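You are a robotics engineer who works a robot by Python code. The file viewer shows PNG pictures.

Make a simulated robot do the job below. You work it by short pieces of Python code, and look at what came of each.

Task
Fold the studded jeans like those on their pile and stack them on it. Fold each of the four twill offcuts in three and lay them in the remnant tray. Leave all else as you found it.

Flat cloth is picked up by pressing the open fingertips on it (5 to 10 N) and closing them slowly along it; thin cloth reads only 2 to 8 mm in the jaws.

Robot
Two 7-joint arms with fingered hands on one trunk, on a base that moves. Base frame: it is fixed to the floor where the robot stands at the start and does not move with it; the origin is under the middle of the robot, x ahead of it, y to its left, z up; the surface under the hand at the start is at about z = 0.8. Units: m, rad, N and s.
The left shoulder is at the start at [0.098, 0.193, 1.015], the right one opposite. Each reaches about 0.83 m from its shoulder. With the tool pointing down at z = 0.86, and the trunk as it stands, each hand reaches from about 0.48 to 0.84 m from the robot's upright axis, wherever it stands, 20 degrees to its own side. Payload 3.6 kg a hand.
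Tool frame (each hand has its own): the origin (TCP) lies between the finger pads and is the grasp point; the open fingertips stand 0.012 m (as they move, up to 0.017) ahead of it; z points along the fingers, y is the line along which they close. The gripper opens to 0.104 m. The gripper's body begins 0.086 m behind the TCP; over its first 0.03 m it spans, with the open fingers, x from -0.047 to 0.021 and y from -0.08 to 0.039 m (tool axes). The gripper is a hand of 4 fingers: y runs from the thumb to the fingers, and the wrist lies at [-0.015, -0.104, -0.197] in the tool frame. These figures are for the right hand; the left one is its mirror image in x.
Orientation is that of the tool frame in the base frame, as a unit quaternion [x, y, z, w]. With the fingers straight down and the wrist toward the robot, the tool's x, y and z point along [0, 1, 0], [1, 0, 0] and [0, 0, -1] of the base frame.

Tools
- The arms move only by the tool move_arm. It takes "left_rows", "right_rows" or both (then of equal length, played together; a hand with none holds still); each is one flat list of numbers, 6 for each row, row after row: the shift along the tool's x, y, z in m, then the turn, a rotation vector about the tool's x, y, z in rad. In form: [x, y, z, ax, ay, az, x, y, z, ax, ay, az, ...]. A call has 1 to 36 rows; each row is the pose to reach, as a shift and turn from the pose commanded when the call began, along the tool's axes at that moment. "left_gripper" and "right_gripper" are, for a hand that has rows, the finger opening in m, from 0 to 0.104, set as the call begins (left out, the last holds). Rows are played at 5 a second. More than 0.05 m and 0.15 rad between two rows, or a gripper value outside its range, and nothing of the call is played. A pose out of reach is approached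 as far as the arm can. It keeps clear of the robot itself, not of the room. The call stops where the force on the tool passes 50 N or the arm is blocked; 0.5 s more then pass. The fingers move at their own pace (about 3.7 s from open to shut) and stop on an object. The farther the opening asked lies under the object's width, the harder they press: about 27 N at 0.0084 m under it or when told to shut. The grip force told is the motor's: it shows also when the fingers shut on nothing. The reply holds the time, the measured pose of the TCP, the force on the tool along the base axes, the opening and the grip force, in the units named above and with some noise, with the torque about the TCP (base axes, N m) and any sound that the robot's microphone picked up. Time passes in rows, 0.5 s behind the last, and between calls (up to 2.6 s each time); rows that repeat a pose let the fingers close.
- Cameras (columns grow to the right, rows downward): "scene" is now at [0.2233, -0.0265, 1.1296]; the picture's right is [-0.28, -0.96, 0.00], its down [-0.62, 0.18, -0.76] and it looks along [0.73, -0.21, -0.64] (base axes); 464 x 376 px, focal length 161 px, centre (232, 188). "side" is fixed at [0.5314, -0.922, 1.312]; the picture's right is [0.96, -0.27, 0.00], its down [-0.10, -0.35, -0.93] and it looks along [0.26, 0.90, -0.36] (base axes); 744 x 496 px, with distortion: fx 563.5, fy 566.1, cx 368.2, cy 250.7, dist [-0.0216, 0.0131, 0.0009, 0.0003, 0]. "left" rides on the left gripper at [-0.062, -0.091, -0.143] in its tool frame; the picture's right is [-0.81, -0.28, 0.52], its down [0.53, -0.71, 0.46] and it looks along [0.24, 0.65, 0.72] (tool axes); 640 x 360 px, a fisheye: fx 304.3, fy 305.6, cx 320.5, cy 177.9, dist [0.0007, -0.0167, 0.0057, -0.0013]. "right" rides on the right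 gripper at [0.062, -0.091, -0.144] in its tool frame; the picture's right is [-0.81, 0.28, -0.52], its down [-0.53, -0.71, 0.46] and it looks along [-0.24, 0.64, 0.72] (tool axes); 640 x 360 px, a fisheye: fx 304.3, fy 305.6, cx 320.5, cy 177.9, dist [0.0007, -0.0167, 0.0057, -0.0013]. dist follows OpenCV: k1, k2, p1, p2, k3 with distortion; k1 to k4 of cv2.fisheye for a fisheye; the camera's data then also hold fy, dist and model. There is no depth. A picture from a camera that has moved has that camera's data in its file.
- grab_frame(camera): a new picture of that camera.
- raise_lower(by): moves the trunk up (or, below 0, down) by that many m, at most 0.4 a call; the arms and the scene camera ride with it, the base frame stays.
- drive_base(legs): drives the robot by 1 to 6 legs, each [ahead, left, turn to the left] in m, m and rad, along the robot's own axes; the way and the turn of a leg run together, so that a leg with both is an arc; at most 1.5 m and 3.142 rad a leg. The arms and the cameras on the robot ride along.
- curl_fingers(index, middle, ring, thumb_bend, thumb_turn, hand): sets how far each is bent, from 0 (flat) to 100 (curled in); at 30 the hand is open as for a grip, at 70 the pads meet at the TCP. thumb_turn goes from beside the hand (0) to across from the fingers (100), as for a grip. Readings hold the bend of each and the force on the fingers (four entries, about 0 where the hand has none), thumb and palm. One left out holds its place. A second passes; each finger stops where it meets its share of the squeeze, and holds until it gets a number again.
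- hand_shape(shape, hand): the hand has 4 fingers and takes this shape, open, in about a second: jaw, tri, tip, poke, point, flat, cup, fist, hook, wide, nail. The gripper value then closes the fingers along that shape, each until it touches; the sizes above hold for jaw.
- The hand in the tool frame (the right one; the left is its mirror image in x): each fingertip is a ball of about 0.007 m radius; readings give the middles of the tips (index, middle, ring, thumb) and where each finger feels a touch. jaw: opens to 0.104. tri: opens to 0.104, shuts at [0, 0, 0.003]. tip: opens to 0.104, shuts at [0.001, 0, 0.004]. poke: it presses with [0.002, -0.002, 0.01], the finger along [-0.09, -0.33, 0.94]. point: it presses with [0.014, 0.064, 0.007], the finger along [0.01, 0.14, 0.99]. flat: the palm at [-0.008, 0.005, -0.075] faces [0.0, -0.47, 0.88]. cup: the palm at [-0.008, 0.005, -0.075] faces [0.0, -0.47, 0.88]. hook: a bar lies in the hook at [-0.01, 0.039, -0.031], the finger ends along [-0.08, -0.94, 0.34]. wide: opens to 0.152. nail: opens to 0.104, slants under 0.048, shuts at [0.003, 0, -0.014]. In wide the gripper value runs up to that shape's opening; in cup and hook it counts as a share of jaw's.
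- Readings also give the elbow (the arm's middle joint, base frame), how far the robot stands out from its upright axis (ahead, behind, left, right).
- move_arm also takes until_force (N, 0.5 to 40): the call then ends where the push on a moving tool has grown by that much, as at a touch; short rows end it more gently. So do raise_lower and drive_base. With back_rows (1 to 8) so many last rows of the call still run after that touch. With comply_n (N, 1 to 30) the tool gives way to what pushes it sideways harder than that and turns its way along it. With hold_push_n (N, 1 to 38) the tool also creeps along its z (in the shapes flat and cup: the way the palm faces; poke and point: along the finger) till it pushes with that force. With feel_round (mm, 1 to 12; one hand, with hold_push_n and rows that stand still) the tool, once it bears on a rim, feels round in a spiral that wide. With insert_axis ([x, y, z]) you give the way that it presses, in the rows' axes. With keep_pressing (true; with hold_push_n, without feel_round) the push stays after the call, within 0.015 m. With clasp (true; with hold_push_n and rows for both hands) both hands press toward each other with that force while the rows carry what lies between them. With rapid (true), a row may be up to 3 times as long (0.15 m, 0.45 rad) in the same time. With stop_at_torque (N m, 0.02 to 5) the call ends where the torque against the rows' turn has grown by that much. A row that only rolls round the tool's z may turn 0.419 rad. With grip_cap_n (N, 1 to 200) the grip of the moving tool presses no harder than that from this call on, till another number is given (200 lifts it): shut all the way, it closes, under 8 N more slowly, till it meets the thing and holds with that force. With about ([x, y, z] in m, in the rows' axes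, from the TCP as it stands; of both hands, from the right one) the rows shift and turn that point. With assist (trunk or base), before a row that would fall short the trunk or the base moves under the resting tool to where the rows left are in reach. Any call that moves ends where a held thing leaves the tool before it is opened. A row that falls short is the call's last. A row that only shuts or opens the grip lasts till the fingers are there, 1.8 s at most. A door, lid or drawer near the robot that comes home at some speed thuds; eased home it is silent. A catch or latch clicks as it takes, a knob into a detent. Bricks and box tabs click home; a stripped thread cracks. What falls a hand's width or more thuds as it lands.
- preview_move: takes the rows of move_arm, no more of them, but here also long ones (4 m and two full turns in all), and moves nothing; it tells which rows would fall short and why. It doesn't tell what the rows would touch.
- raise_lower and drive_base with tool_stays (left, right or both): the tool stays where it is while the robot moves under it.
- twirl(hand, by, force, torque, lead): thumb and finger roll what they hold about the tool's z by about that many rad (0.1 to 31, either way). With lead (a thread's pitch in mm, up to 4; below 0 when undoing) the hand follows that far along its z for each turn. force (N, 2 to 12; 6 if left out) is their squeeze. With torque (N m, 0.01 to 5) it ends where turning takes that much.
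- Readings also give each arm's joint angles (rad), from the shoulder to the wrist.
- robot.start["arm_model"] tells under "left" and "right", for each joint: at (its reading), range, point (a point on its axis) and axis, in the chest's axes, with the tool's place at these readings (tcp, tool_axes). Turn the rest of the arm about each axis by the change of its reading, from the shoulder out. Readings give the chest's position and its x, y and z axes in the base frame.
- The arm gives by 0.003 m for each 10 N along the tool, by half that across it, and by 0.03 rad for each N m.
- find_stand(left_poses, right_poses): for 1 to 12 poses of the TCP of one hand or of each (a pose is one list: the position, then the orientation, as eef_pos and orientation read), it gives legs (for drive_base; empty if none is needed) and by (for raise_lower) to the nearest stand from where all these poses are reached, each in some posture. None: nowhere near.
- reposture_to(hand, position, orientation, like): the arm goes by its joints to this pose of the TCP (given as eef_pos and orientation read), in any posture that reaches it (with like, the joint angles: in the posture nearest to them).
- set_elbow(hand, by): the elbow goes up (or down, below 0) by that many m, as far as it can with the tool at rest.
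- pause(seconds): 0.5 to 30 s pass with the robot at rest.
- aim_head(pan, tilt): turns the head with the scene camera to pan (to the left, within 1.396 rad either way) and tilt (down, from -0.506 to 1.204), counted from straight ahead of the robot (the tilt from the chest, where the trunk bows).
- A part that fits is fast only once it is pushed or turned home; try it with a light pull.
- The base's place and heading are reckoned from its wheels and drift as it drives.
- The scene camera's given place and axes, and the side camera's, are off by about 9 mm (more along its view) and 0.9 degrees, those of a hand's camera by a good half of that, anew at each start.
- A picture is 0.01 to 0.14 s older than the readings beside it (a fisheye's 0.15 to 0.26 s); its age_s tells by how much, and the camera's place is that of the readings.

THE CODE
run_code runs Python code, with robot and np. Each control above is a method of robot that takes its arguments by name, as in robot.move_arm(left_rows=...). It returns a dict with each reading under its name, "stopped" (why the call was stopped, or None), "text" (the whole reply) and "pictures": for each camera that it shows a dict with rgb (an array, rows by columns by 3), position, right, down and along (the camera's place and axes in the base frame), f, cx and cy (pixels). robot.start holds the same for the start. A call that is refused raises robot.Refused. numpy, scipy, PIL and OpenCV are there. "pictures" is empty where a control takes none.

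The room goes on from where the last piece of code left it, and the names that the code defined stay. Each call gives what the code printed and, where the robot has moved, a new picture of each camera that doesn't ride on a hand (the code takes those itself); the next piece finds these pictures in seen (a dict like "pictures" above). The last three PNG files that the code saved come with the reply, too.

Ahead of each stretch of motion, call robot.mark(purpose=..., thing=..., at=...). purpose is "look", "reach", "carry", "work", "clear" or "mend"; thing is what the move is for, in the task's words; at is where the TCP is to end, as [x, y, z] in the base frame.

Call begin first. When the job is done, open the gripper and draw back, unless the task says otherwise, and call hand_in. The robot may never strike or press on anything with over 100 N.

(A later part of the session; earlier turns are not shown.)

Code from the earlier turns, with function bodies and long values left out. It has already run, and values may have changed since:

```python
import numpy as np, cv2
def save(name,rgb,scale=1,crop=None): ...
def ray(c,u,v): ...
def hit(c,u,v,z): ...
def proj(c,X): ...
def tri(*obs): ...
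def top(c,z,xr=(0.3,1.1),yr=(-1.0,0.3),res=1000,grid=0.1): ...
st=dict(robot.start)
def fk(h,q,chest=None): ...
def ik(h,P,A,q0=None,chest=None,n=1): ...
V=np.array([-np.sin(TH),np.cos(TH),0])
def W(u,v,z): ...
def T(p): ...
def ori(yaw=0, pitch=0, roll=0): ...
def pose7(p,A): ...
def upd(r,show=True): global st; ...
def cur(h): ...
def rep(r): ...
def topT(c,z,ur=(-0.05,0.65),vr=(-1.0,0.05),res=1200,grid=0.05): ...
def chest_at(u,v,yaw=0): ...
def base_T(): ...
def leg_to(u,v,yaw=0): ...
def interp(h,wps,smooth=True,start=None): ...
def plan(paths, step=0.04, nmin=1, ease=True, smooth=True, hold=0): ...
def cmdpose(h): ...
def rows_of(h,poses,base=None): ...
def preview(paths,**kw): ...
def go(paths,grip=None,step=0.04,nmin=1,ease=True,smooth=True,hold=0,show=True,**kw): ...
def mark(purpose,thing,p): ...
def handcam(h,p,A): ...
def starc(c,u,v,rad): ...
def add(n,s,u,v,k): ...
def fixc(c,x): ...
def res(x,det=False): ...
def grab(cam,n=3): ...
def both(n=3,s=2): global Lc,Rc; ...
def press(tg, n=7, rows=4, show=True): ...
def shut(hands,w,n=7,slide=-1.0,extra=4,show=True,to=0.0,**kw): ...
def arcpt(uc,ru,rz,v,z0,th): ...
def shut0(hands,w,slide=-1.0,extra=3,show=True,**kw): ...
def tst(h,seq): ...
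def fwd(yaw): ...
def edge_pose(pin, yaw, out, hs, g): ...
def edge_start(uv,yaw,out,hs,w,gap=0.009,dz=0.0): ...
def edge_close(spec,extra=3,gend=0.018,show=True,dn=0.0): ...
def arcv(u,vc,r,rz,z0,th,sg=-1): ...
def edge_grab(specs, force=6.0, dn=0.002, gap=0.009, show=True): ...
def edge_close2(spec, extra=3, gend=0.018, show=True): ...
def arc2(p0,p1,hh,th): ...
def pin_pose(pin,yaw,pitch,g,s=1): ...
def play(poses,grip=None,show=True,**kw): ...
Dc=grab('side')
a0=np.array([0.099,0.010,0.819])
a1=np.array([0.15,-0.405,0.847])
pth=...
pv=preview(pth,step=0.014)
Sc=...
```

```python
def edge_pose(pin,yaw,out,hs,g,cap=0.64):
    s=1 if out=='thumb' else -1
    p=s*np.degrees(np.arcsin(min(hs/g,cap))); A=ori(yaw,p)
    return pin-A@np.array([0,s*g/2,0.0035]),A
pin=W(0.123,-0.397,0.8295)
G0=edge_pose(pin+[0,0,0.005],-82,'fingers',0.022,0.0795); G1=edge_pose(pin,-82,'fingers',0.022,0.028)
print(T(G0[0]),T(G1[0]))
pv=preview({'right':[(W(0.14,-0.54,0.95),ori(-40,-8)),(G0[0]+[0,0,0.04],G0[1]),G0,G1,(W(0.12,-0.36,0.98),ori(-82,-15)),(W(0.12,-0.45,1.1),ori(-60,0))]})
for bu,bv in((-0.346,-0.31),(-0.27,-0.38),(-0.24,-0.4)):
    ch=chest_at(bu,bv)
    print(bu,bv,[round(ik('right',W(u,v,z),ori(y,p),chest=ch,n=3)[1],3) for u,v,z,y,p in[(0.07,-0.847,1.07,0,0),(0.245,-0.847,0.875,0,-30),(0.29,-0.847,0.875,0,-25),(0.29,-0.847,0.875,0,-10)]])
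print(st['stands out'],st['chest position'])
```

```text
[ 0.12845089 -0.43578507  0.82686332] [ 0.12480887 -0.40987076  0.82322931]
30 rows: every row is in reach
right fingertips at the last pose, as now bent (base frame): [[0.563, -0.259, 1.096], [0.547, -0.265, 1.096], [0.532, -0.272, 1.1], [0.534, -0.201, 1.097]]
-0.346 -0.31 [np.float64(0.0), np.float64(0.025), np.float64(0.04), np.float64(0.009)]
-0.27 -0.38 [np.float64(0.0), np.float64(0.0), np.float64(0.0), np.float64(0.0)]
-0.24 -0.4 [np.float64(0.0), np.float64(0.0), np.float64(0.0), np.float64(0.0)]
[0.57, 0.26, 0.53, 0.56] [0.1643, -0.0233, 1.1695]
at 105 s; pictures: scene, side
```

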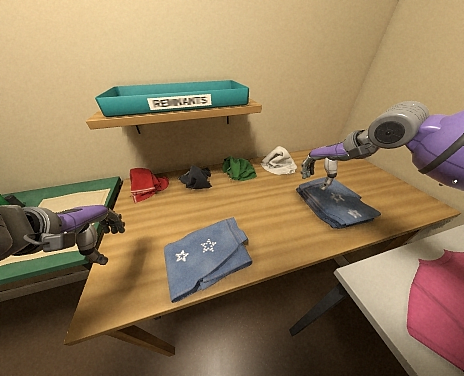

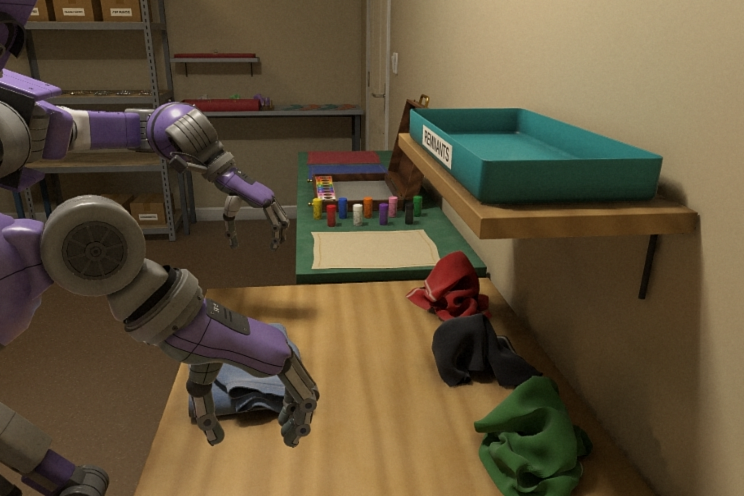

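```python
mark('reach','folded studded jeans',G0[0])
r=go({'right':[(W(0.14,-0.54,0.95),ori(-40,-8)),(G0[0]+[0,0,0.045],G0[1]),G0]},grip={'right':0.065},show=False)
r=upd(robot.move_arm(right_rows=[0.]*6*4,hold_push_n=5.0)); print(st['right_finger forces'])
both(); Dc=grab('side'); save('c.png',Dc['rgb'],4,(130,290,350,480))
```

```text
t 109.6 stopped: None
  left uvz [ 0.119 -0.13   0.948] F [-0.1, 0.2, -0.1] w 0.0589 g 0.0 q [1.74, 1.14, -1.26, 2.33, 0.93, -1.31, 1.03] elb [-0.12  0.16  1.12]
  right uvz [ 0.129 -0.435  0.823] F [-0.9, -0.8, 4.5] w 0.064 g 0.1 q [1.76, 0.6, -1.56, 1.83, 1.1, -1.8, 2.66] elb [-0.01 -0.65  1.08]
   ['left_mean force: [-0.11, 0.15, -0.08]', 'right_mean force: [-0.3, -0.71, 1.61]', 'right_touch: [[0.0095, 0.0406, 0.0108], -, -, -]', "right joints allow a turn about the tool's z of: [0.524, -2.269]"]
[4.1, 0.0, 0.0, 0.0, 0.0, 0.1]
at 110 s; pictures: scene, side, a.png, b.png, c.png
```

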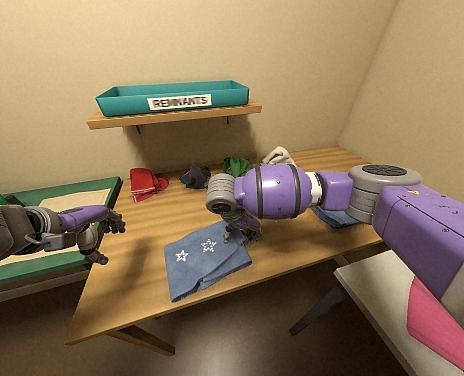

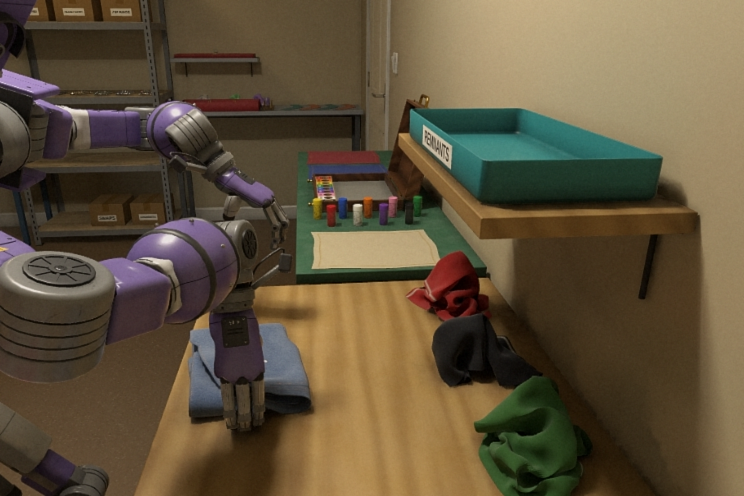

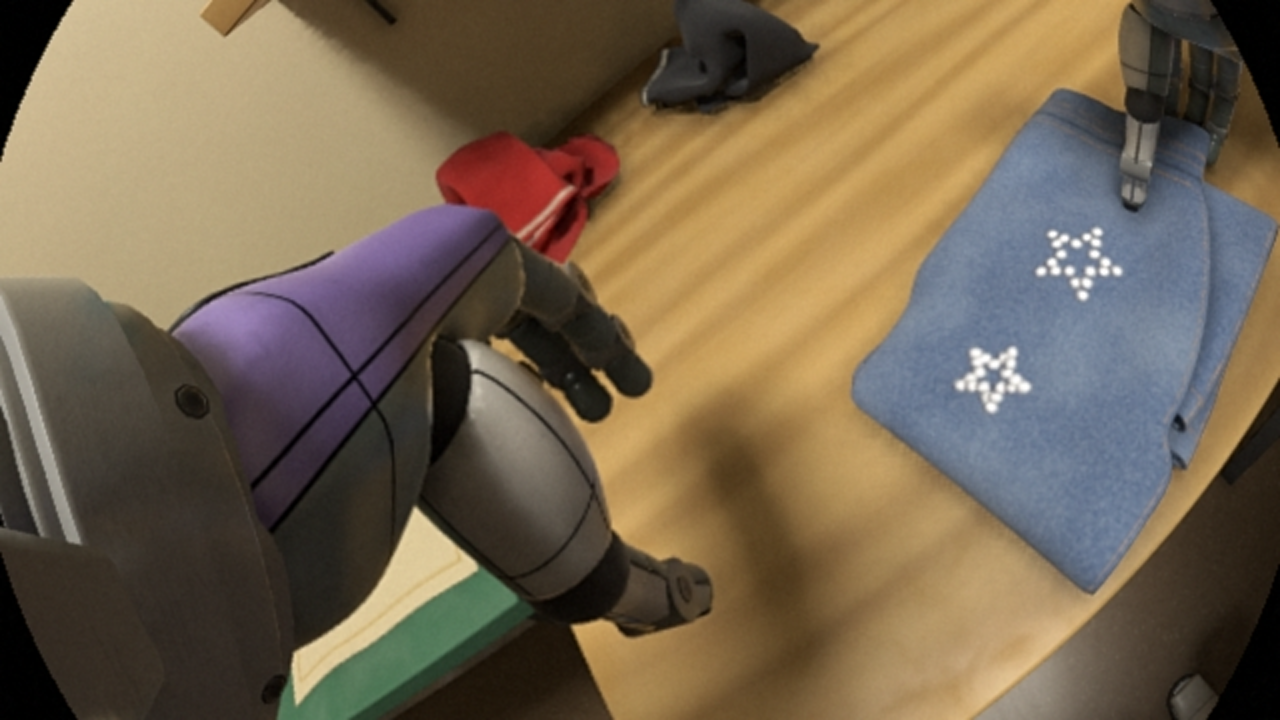

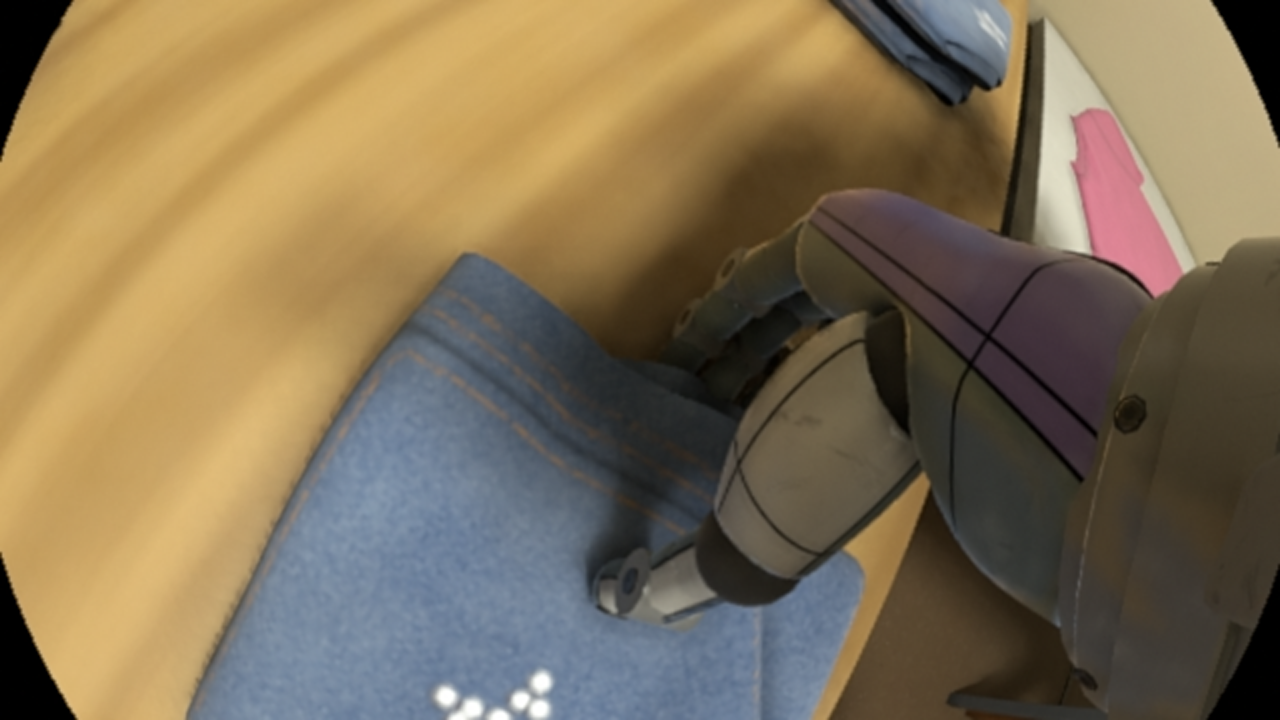

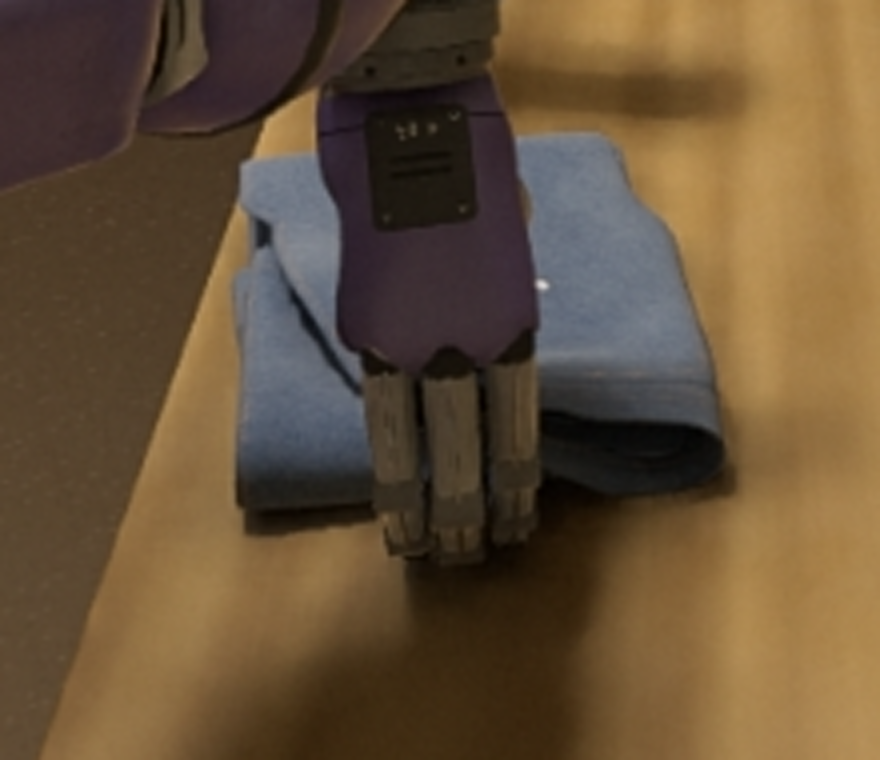

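```python
r=edge_close2({'right':(-82,'fingers',0.022,0.065,0.019,-0.0025)},gend=0.028,extra=2)
both(); Dc=grab('side'); save('c.png',Dc['rgb'],4,(130,290,350,480))
```

```text
t 112.9 stopped: None
  left uvz [ 0.12  -0.13   0.948] F [-0.1, -0.1, 0.0] w 0.0589 g 0.2 q [1.74, 1.14, -1.26, 2.33, 0.93, -1.31, 1.03] elb [-0.12  0.16  1.12]
  right uvz [ 0.124 -0.408  0.82 ] F [0.6, -1.2, 1.5] w 0.0 g 27.7 q [1.63, 0.76, -1.39, 1.85, 1.25, -1.49, 2.49] elb [-0.05 -0.69  1.06]
   ['left_mean force: [-0.1, 0.07, -0.09]', 'right_mean force: [0.63, -2.11, 1.23]', "right joints allow a turn about the tool's z of: [1.047, -6.283]"]
{'right': ([[0.0052, 0.0017, 0.0045], [-0.0128, 0.0023, 0.0047], [-0.0277, 0.0015, -0.0012], [-0.0002, -0.022, 0.0045]], [0.1, 0.1, 0.1, 0.1, 0.0, 0.0])}
at 113 s; pictures: scene, side, a.png, b.png, c.png
```

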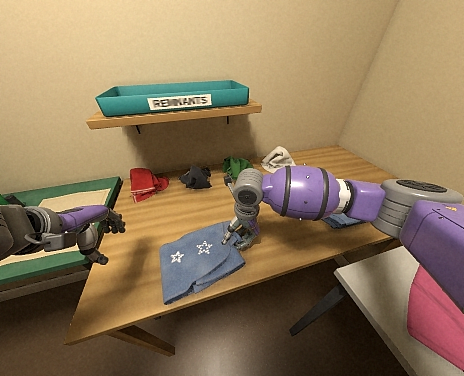

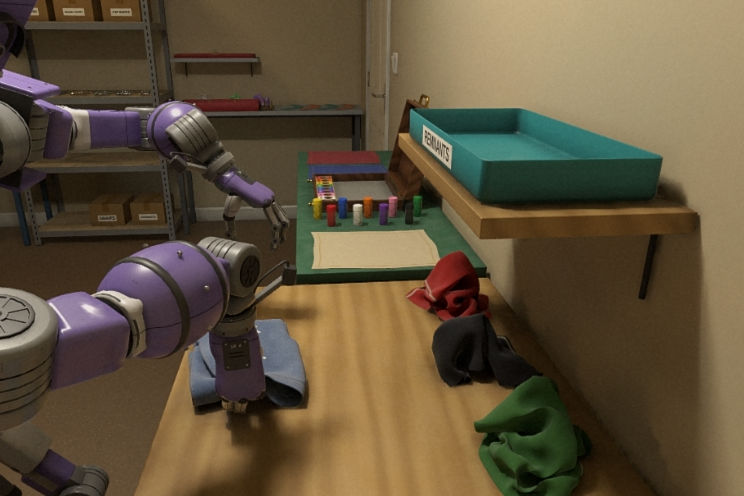

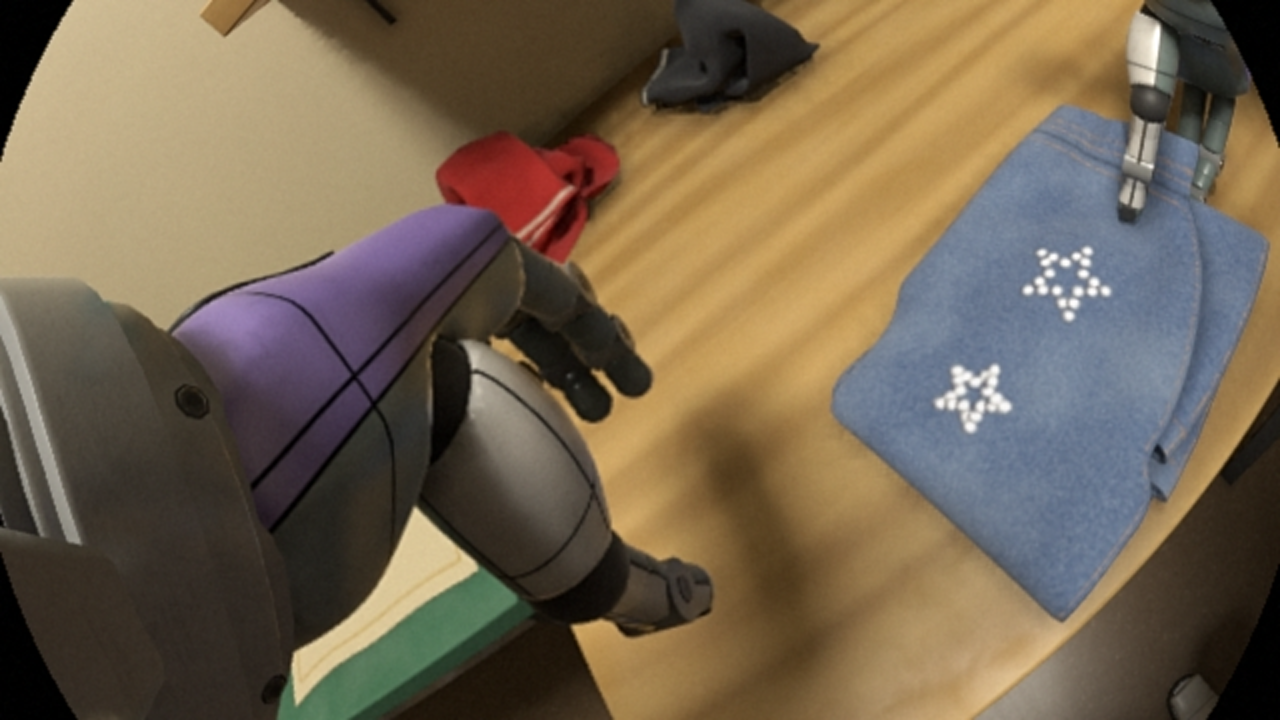

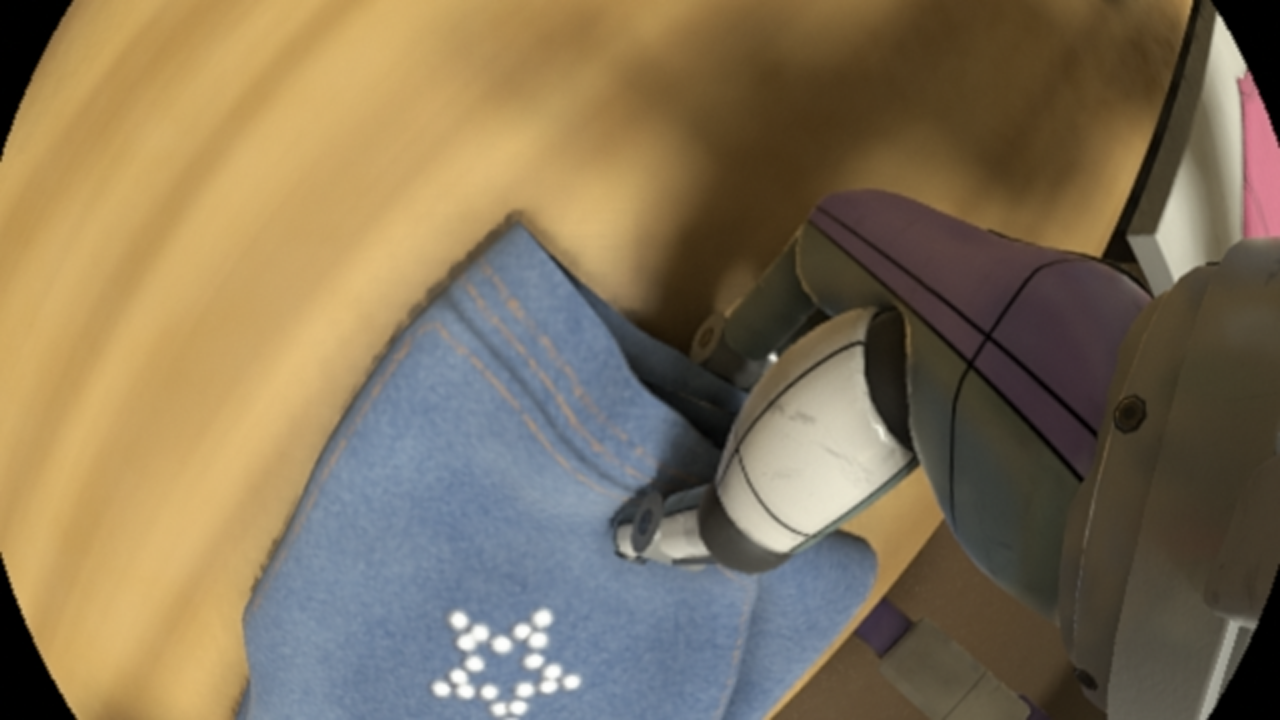

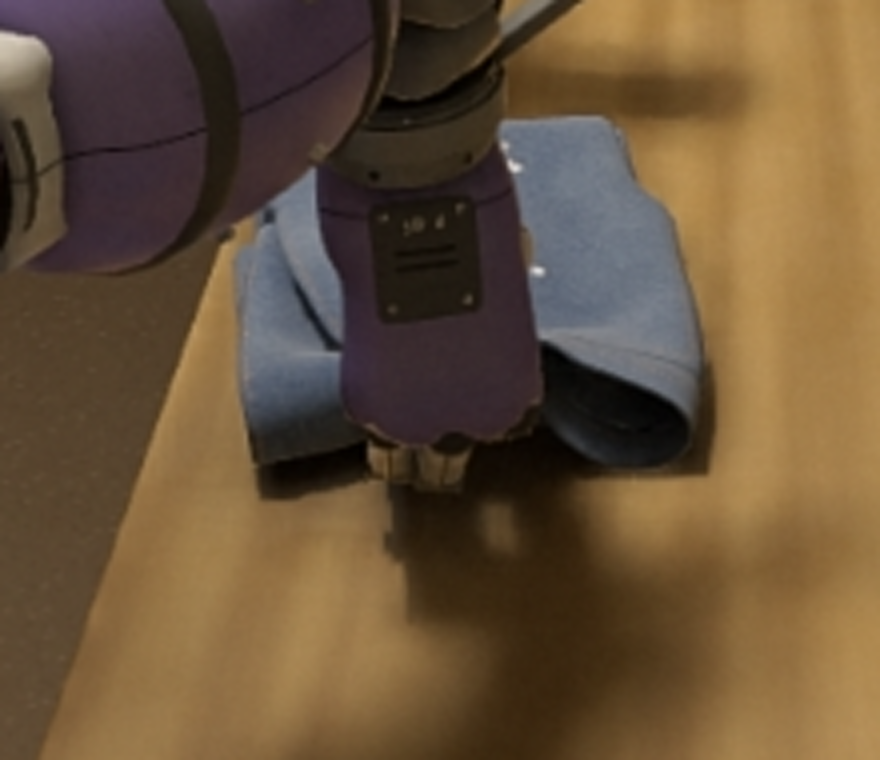

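```python
mark('carry','folded studded jeans',W(0.24,-0.847,0.875))
r=go({'right':[(W(0.124,-0.405,0.85),ori(-82,-38)),(W(0.122,-0.385,0.905),ori(-82,-30))]},step=0.02); print(st['right_fingertips'])
both(); Dc=grab('side'); save('c.png',Dc['rgb'],4,(130,270,350,460))
```

```text
t 114.4 stopped: None
  left uvz [ 0.12  -0.13   0.948] F [-0.1, 0.0, -0.1] w 0.0589 g 0.1 q [1.74, 1.14, -1.26, 2.33, 0.93, -1.31, 1.03] elb [-0.12  0.16  1.12]
  right uvz [ 0.123 -0.385  0.904] F [-0.1, -0.8, -2.0] w 0.0 g 26.5 q [1.83, 0.62, -1.38, 1.89, 1.35, -1.79, 2.67] elb [-0.01 -0.66  1.1 ]
   ["right joints allow a turn about the tool's z of: [0.524, -1.92]"]
  err right [ 0.001  -0.0004 -0.0006] 0.009
[[0.0067, 0.0026, 0.0039], [-0.0112, 0.0027, 0.0061], [-0.028, 0.0021, 0.0016], [-0.0013, -0.0208, 0.0041]]
at 115 s; pictures: scene, side, a.png, b.png, c.png
```

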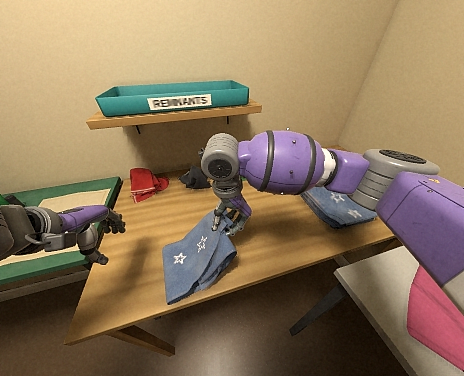

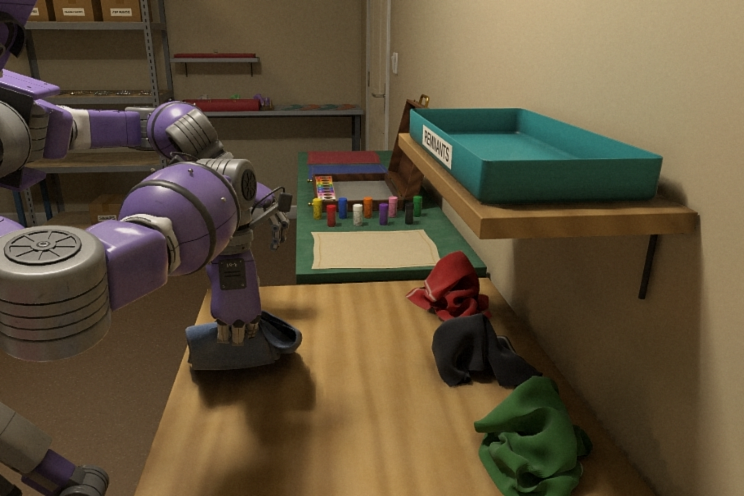

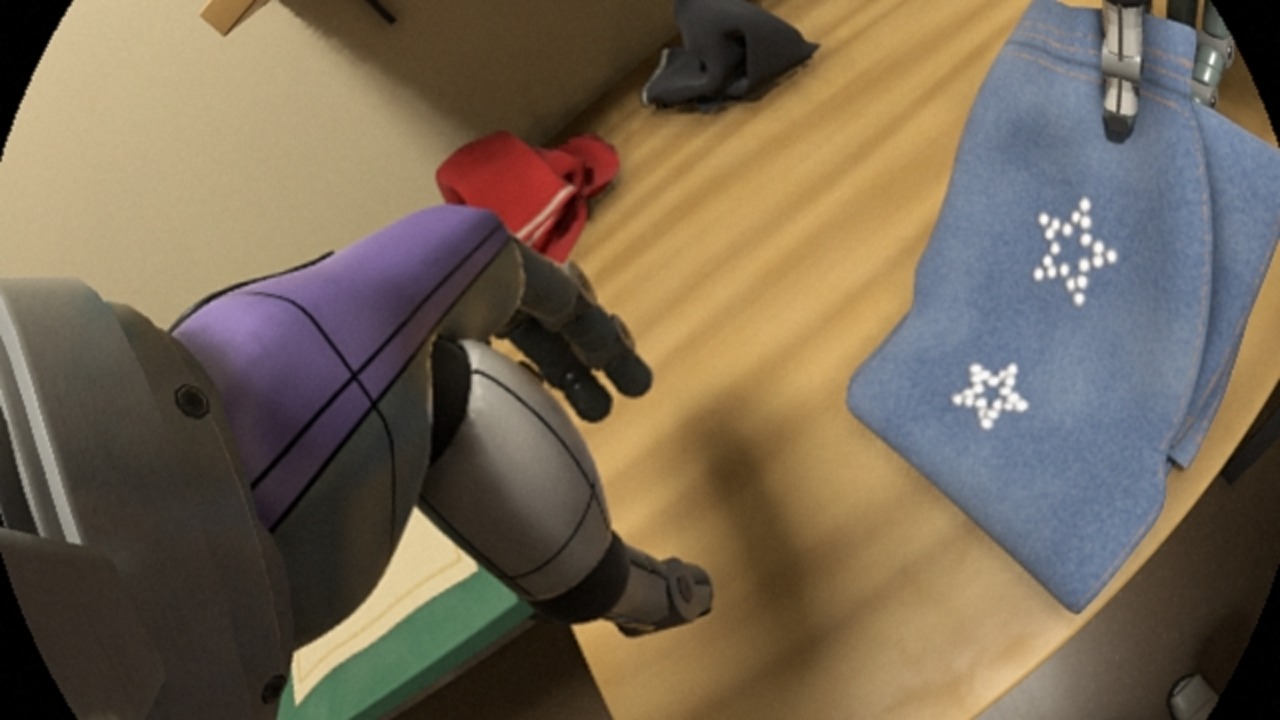

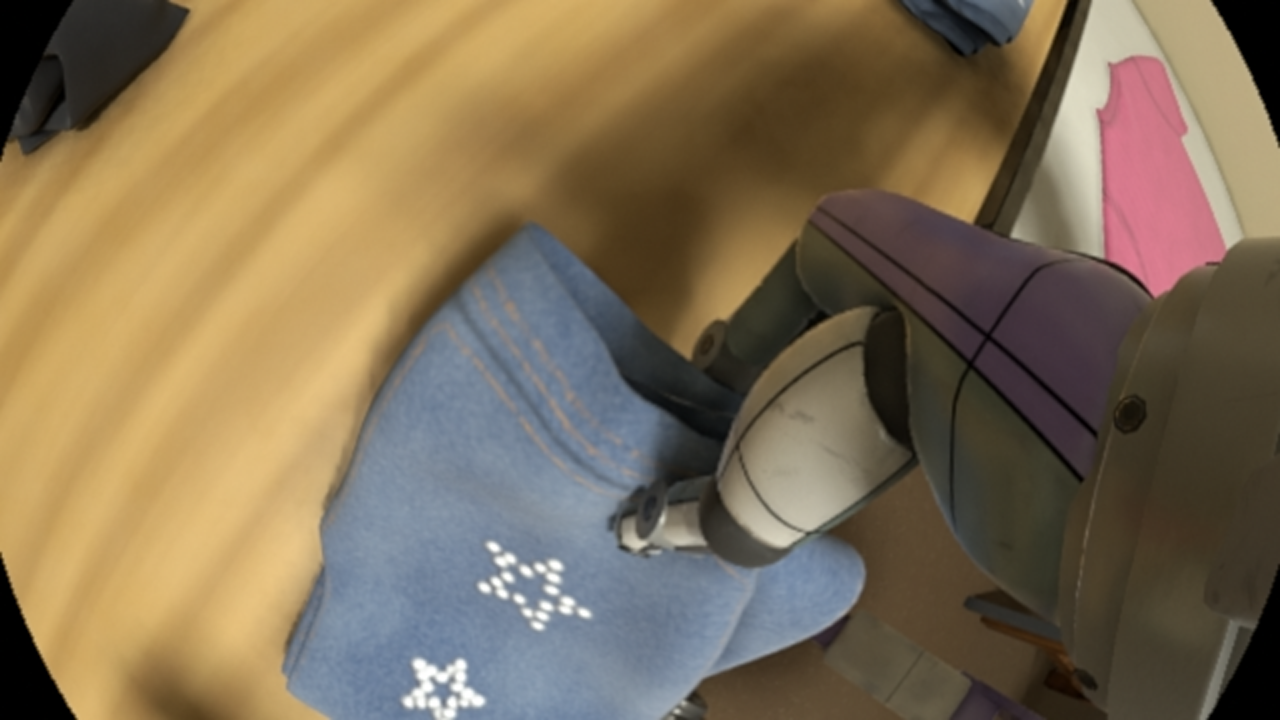

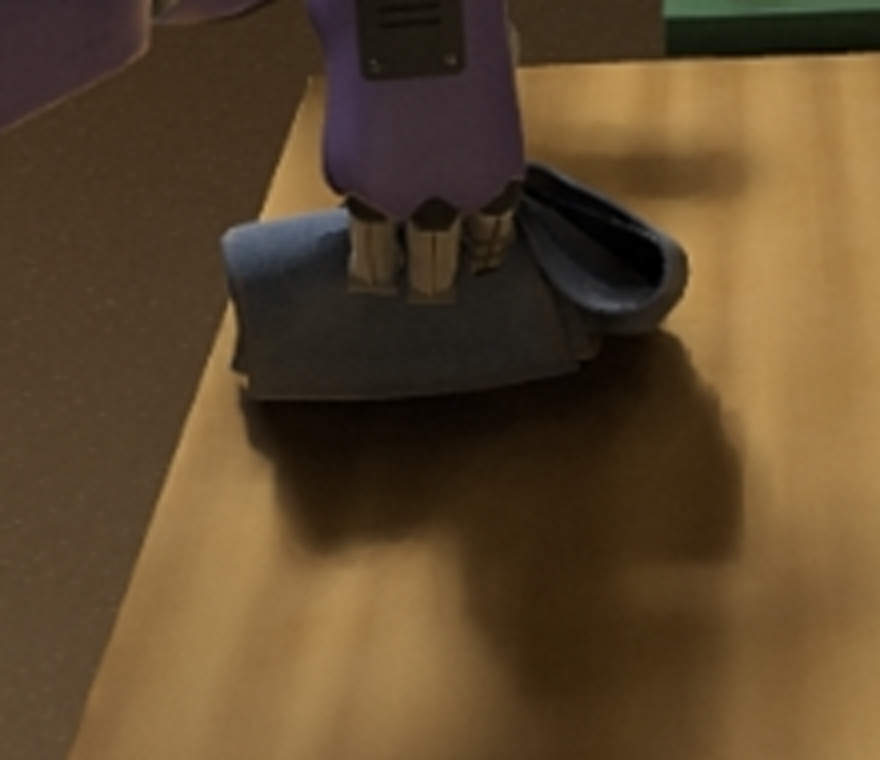

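```python
pth={'right':[(W(0.12,-0.375,0.97),ori(-80,-26)),(W(0.115,-0.42,1.04),ori(-68,-22)),(W(0.09,-0.57,1.075),ori(-30,-20)),(W(0.06,-0.66,1.08),ori(0,-20))]}
pv=preview(pth,step=0.03)
if 'every row' in pv['text']:
    r=go(pth,step=0.03,show=False)
    r=upd(robot.drive_base(legs=[leg_to(-0.27,-0.38)])); print(base_T(),st['right_fingertips'])
    both(); Sc=grab('scene',4); save('c.png',topT(Sc,0.847,(-0.03,0.35),(-1.0,-0.6),2600))
```

```text
19 rows: every row is in reach
right fingertips at the last pose, as now bent (base frame): [[0.454, -0.423, 1.075], [0.451, -0.441, 1.073], [0.449, -0.457, 1.078], [0.431, -0.426, 1.083]]
t 120.8 stopped: None
  left uvz [ 0.194 -0.199  0.948] F [0.0, 0.1, -0.1] w 0.0589 g 0.0 q [1.74, 1.14, -1.26, 2.33, 0.93, -1.31, 1.03] elb [-0.05  0.09  1.12]
  right uvz [ 0.136 -0.729  1.079] F [0.3, -0.3, -2.5] w 0.0 g 27.1 q [2.46, 1.43, -1.52, 1.99, 1.64, -1.69, 0.57] elb [-0.13 -0.87  1.19]
(np.float64(-0.27163286084864646), np.float64(-0.37958229530258636), np.float64(-0.17188733853924712)) [[0.0058, 0.0041, 0.0052], [-0.0111, 0.0012, 0.0055], [-0.0276, 0.0007, -0.0001], [0.0065, -0.0185, 0.0035]]
at 122 s; pictures: scene, side, a.png, b.png, c.png
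```

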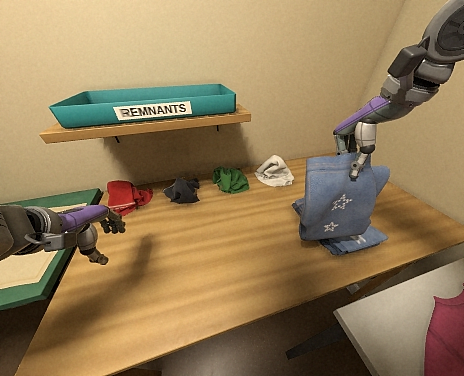

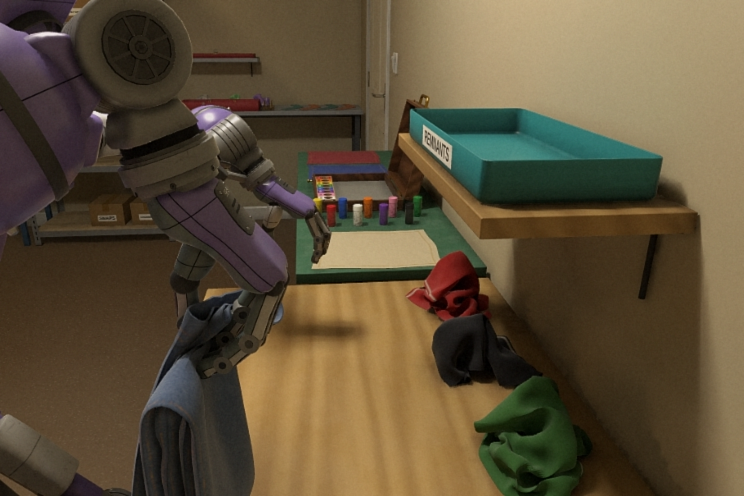

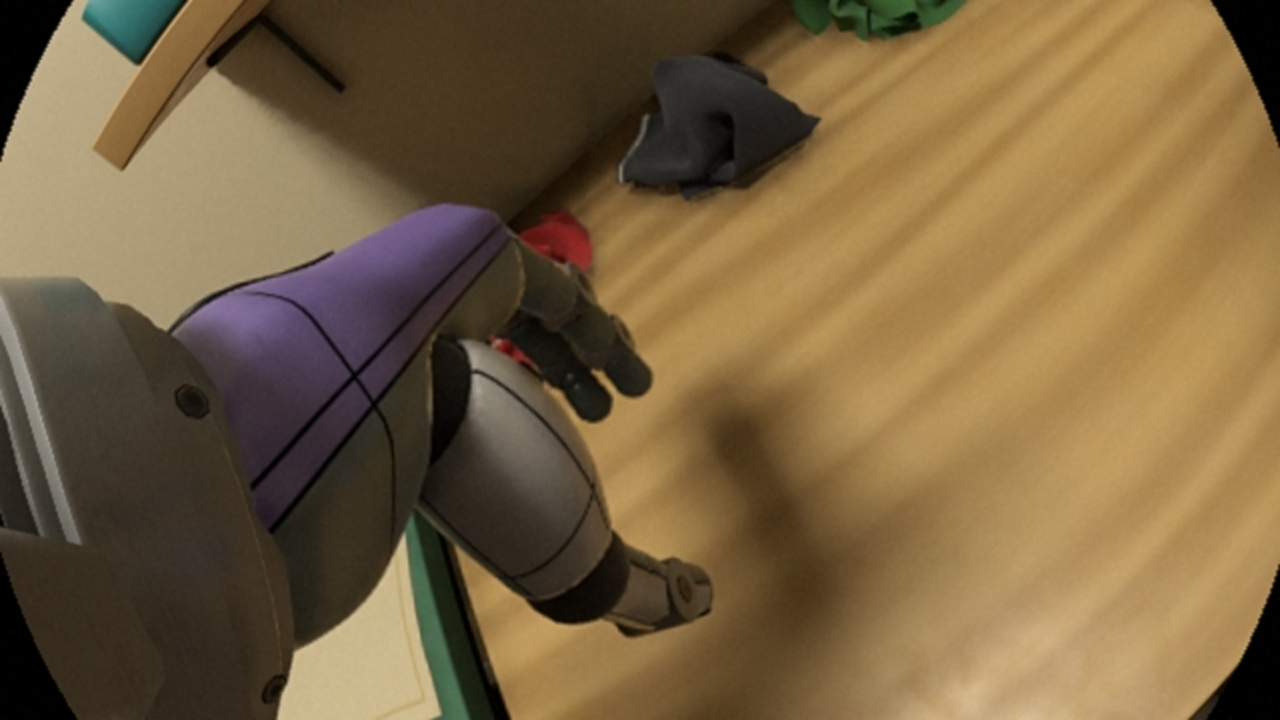

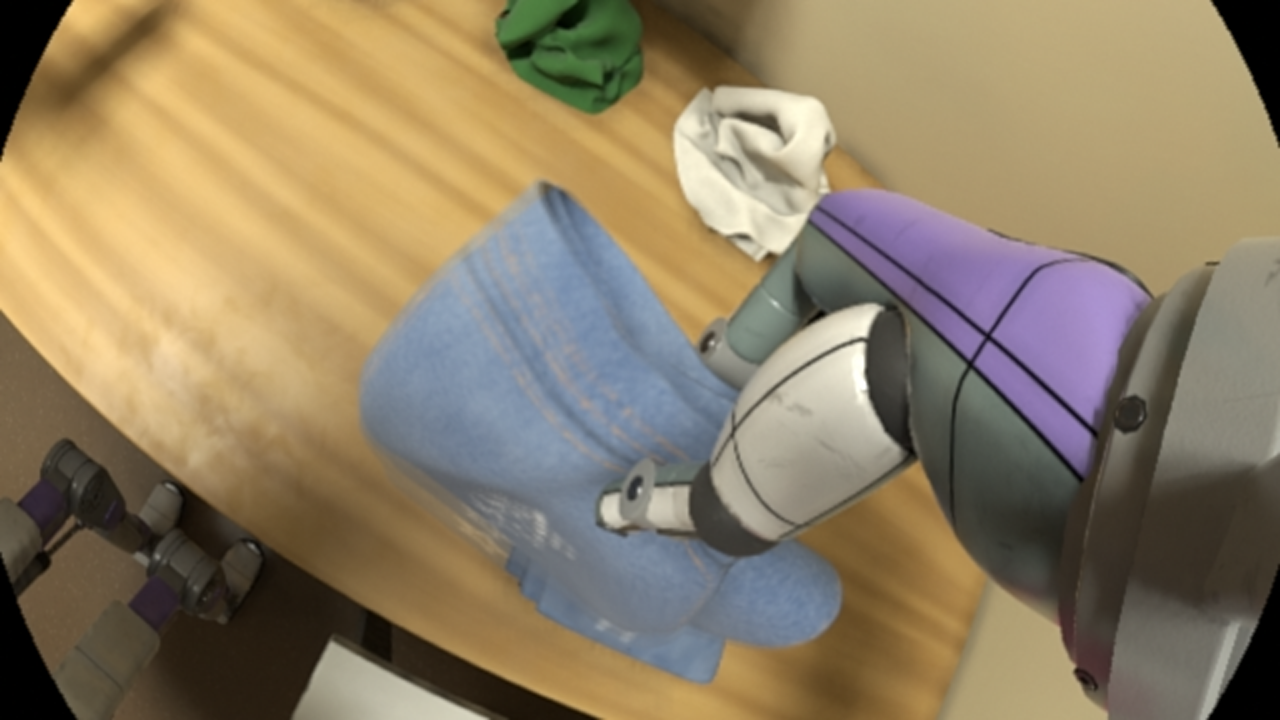

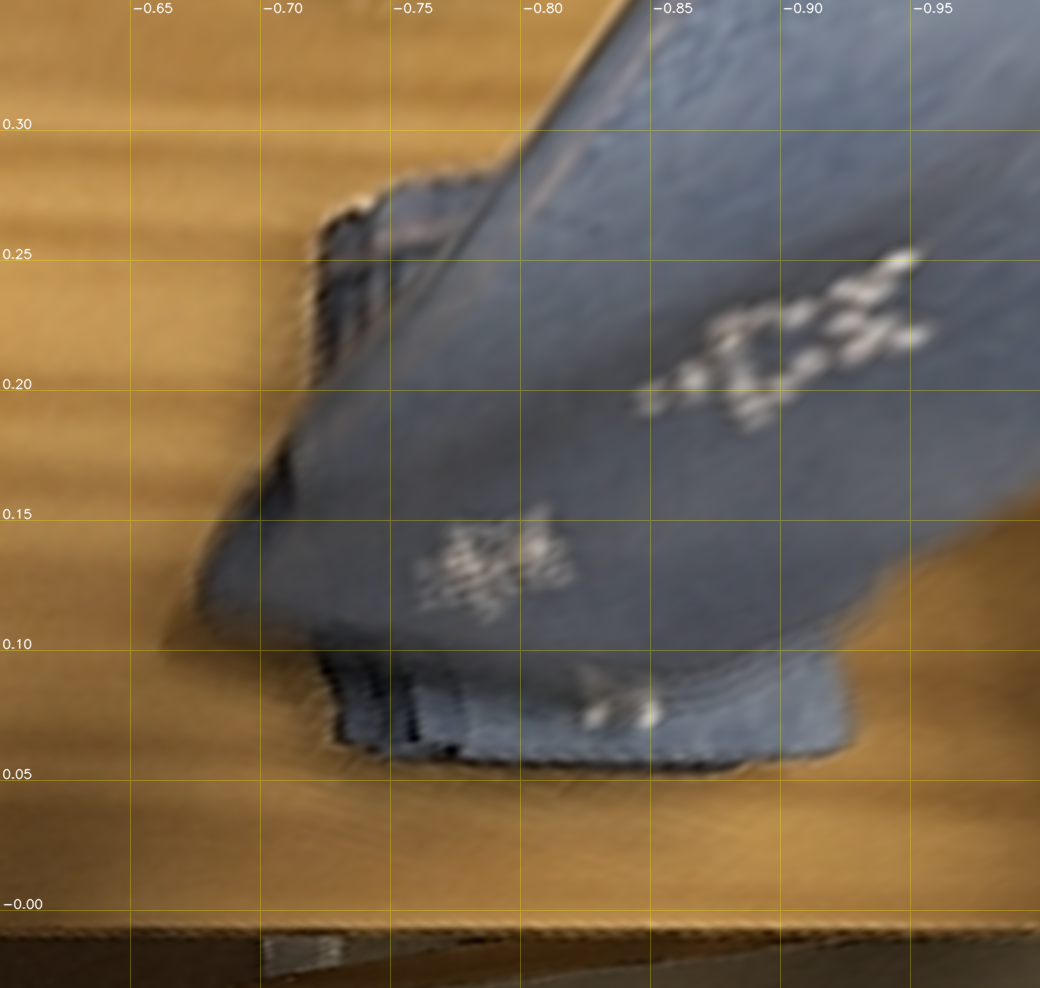

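```python
vv=-0.838
pth={'right':[(W(0.105,-0.81,1.085),ori(0,-20)),(W(0.096,vv,1.068),ori(0,-20)),(W(0.108,vv,1.042),ori(0,-21)),(W(0.185,vv,0.966),ori(0,-30)),(W(0.225,vv,0.92),ori(0,-35))]}
pv=preview(pth,step=0.02)
if 'every row' in pv['text']:
    r=go(pth,step=0.02)
    Rc=grab('right'); save('b.png',Rc['rgb'],2); Sc=grab('scene',4); save('c.png',Sc['rgb'],6,(260,130,430,280))
```

```text
16 rows: every row is in reach
right fingertips at the last pose, as now bent (base frame): [[0.588, -0.625, 0.914], [0.584, -0.642, 0.915], [0.582, -0.659, 0.92], [0.571, -0.621, 0.927]]
t 128.5 stopped: None
  left uvz [ 0.194 -0.198  0.948] F [-0.1, 0.1, 0.1] w 0.0589 g 0.0 q [1.74, 1.14, -1.26, 2.33, 0.93, -1.32, 1.03] elb [-0.05  0.09  1.12]
  right uvz [ 0.225 -0.838  0.92 ] F [0.1, -0.8, -0.7] w 0.0 g 27.5 q [2.14, 1.12, -1.74, 1.18, 1.63, -1.45, 0.05] elb [-0.04 -0.84  1.17]
   ["right joints allow a turn about the tool's z of: [2.094, -0.698]"]
  err right [-0.0005 -0.0003  0.0003] 0.005
at 128 s; pictures: scene, side, b.png, c.png
```

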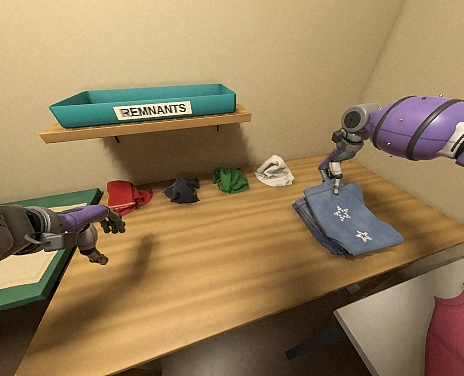

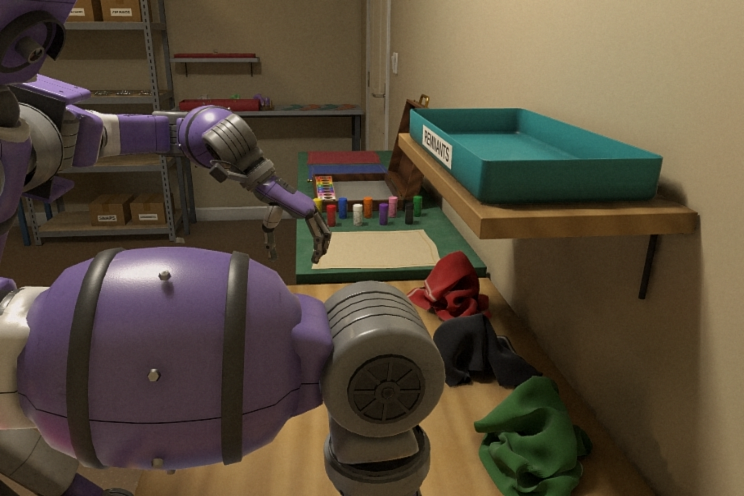

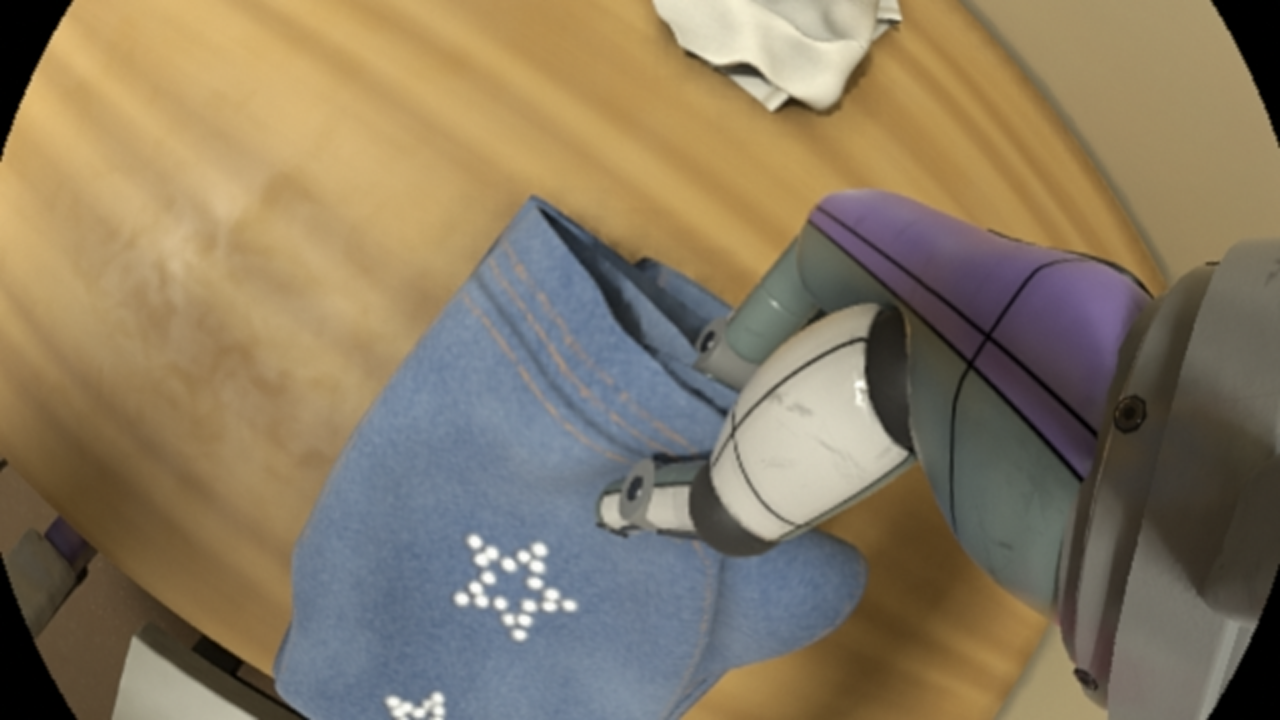

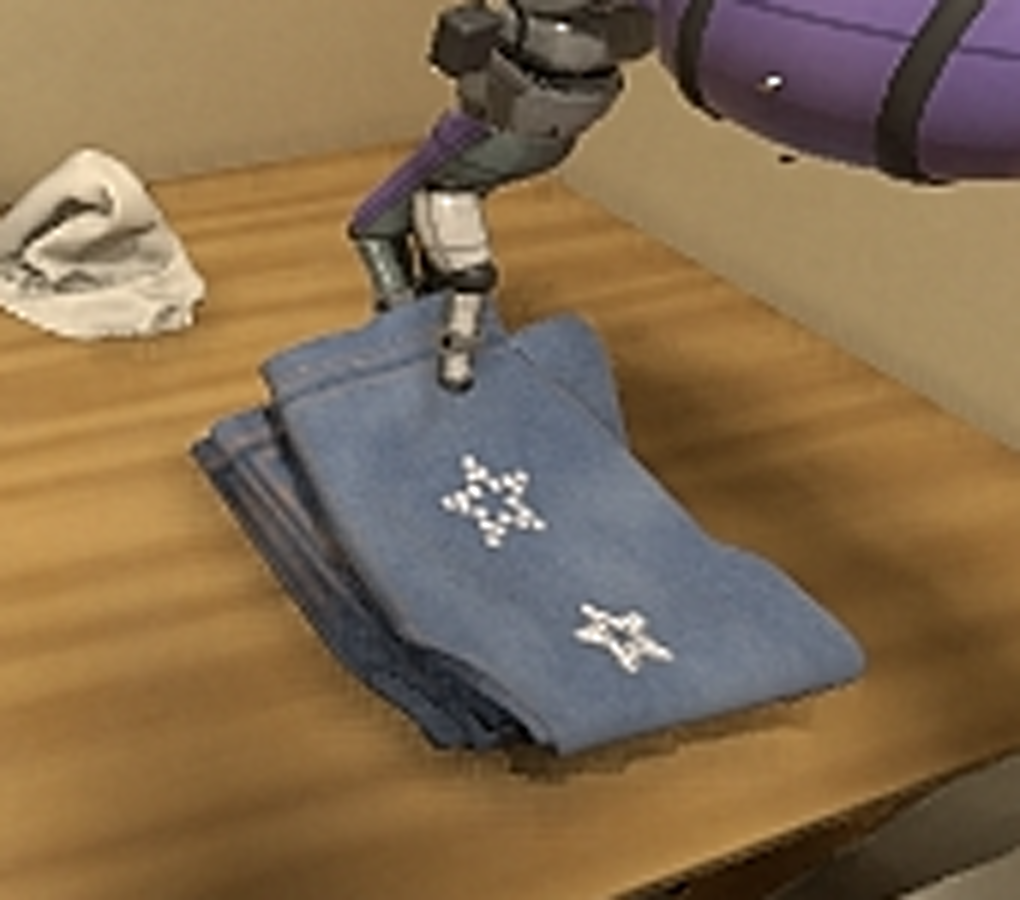

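```python
r=go({'right':[(W(0.248,vv,0.892),ori(0,-38)),(W(0.264,vv,0.871),ori(0,-40))]},step=0.015)
Rc=grab('right'); Sc=grab('scene',4); save('a.png',Sc['rgb'],6,(260,130,430,280)); save('c.png',topT(Sc,0.866,(-0.03,0.35),(-1.0,-0.6),2600)); save('b.png',Rc['rgb'],2)
```

```text
t 129.9 stopped: None
  left uvz [ 0.193 -0.199  0.948] F [-0.2, 0.1, 0.1] w 0.0589 g 0.1 q [1.74, 1.14, -1.26, 2.33, 0.93, -1.31, 1.03] elb [-0.05  0.09  1.12]
  right uvz [ 0.263 -0.838  0.872] F [-2.9, -1.4, 5.0] w 0.0 g 26.7 q [1.99, 0.82, -1.72, 0.66, 1.7, -1.45, -0.17] elb [ 0.03 -0.78  1.14]
   ["right joints allow a turn about the tool's z of: [1.396, -0.175]"]
  err right [-0.0014  0.0001  0.0012] 0.007
at 130 s; pictures: scene, side, a.png, c.png, b.png
```

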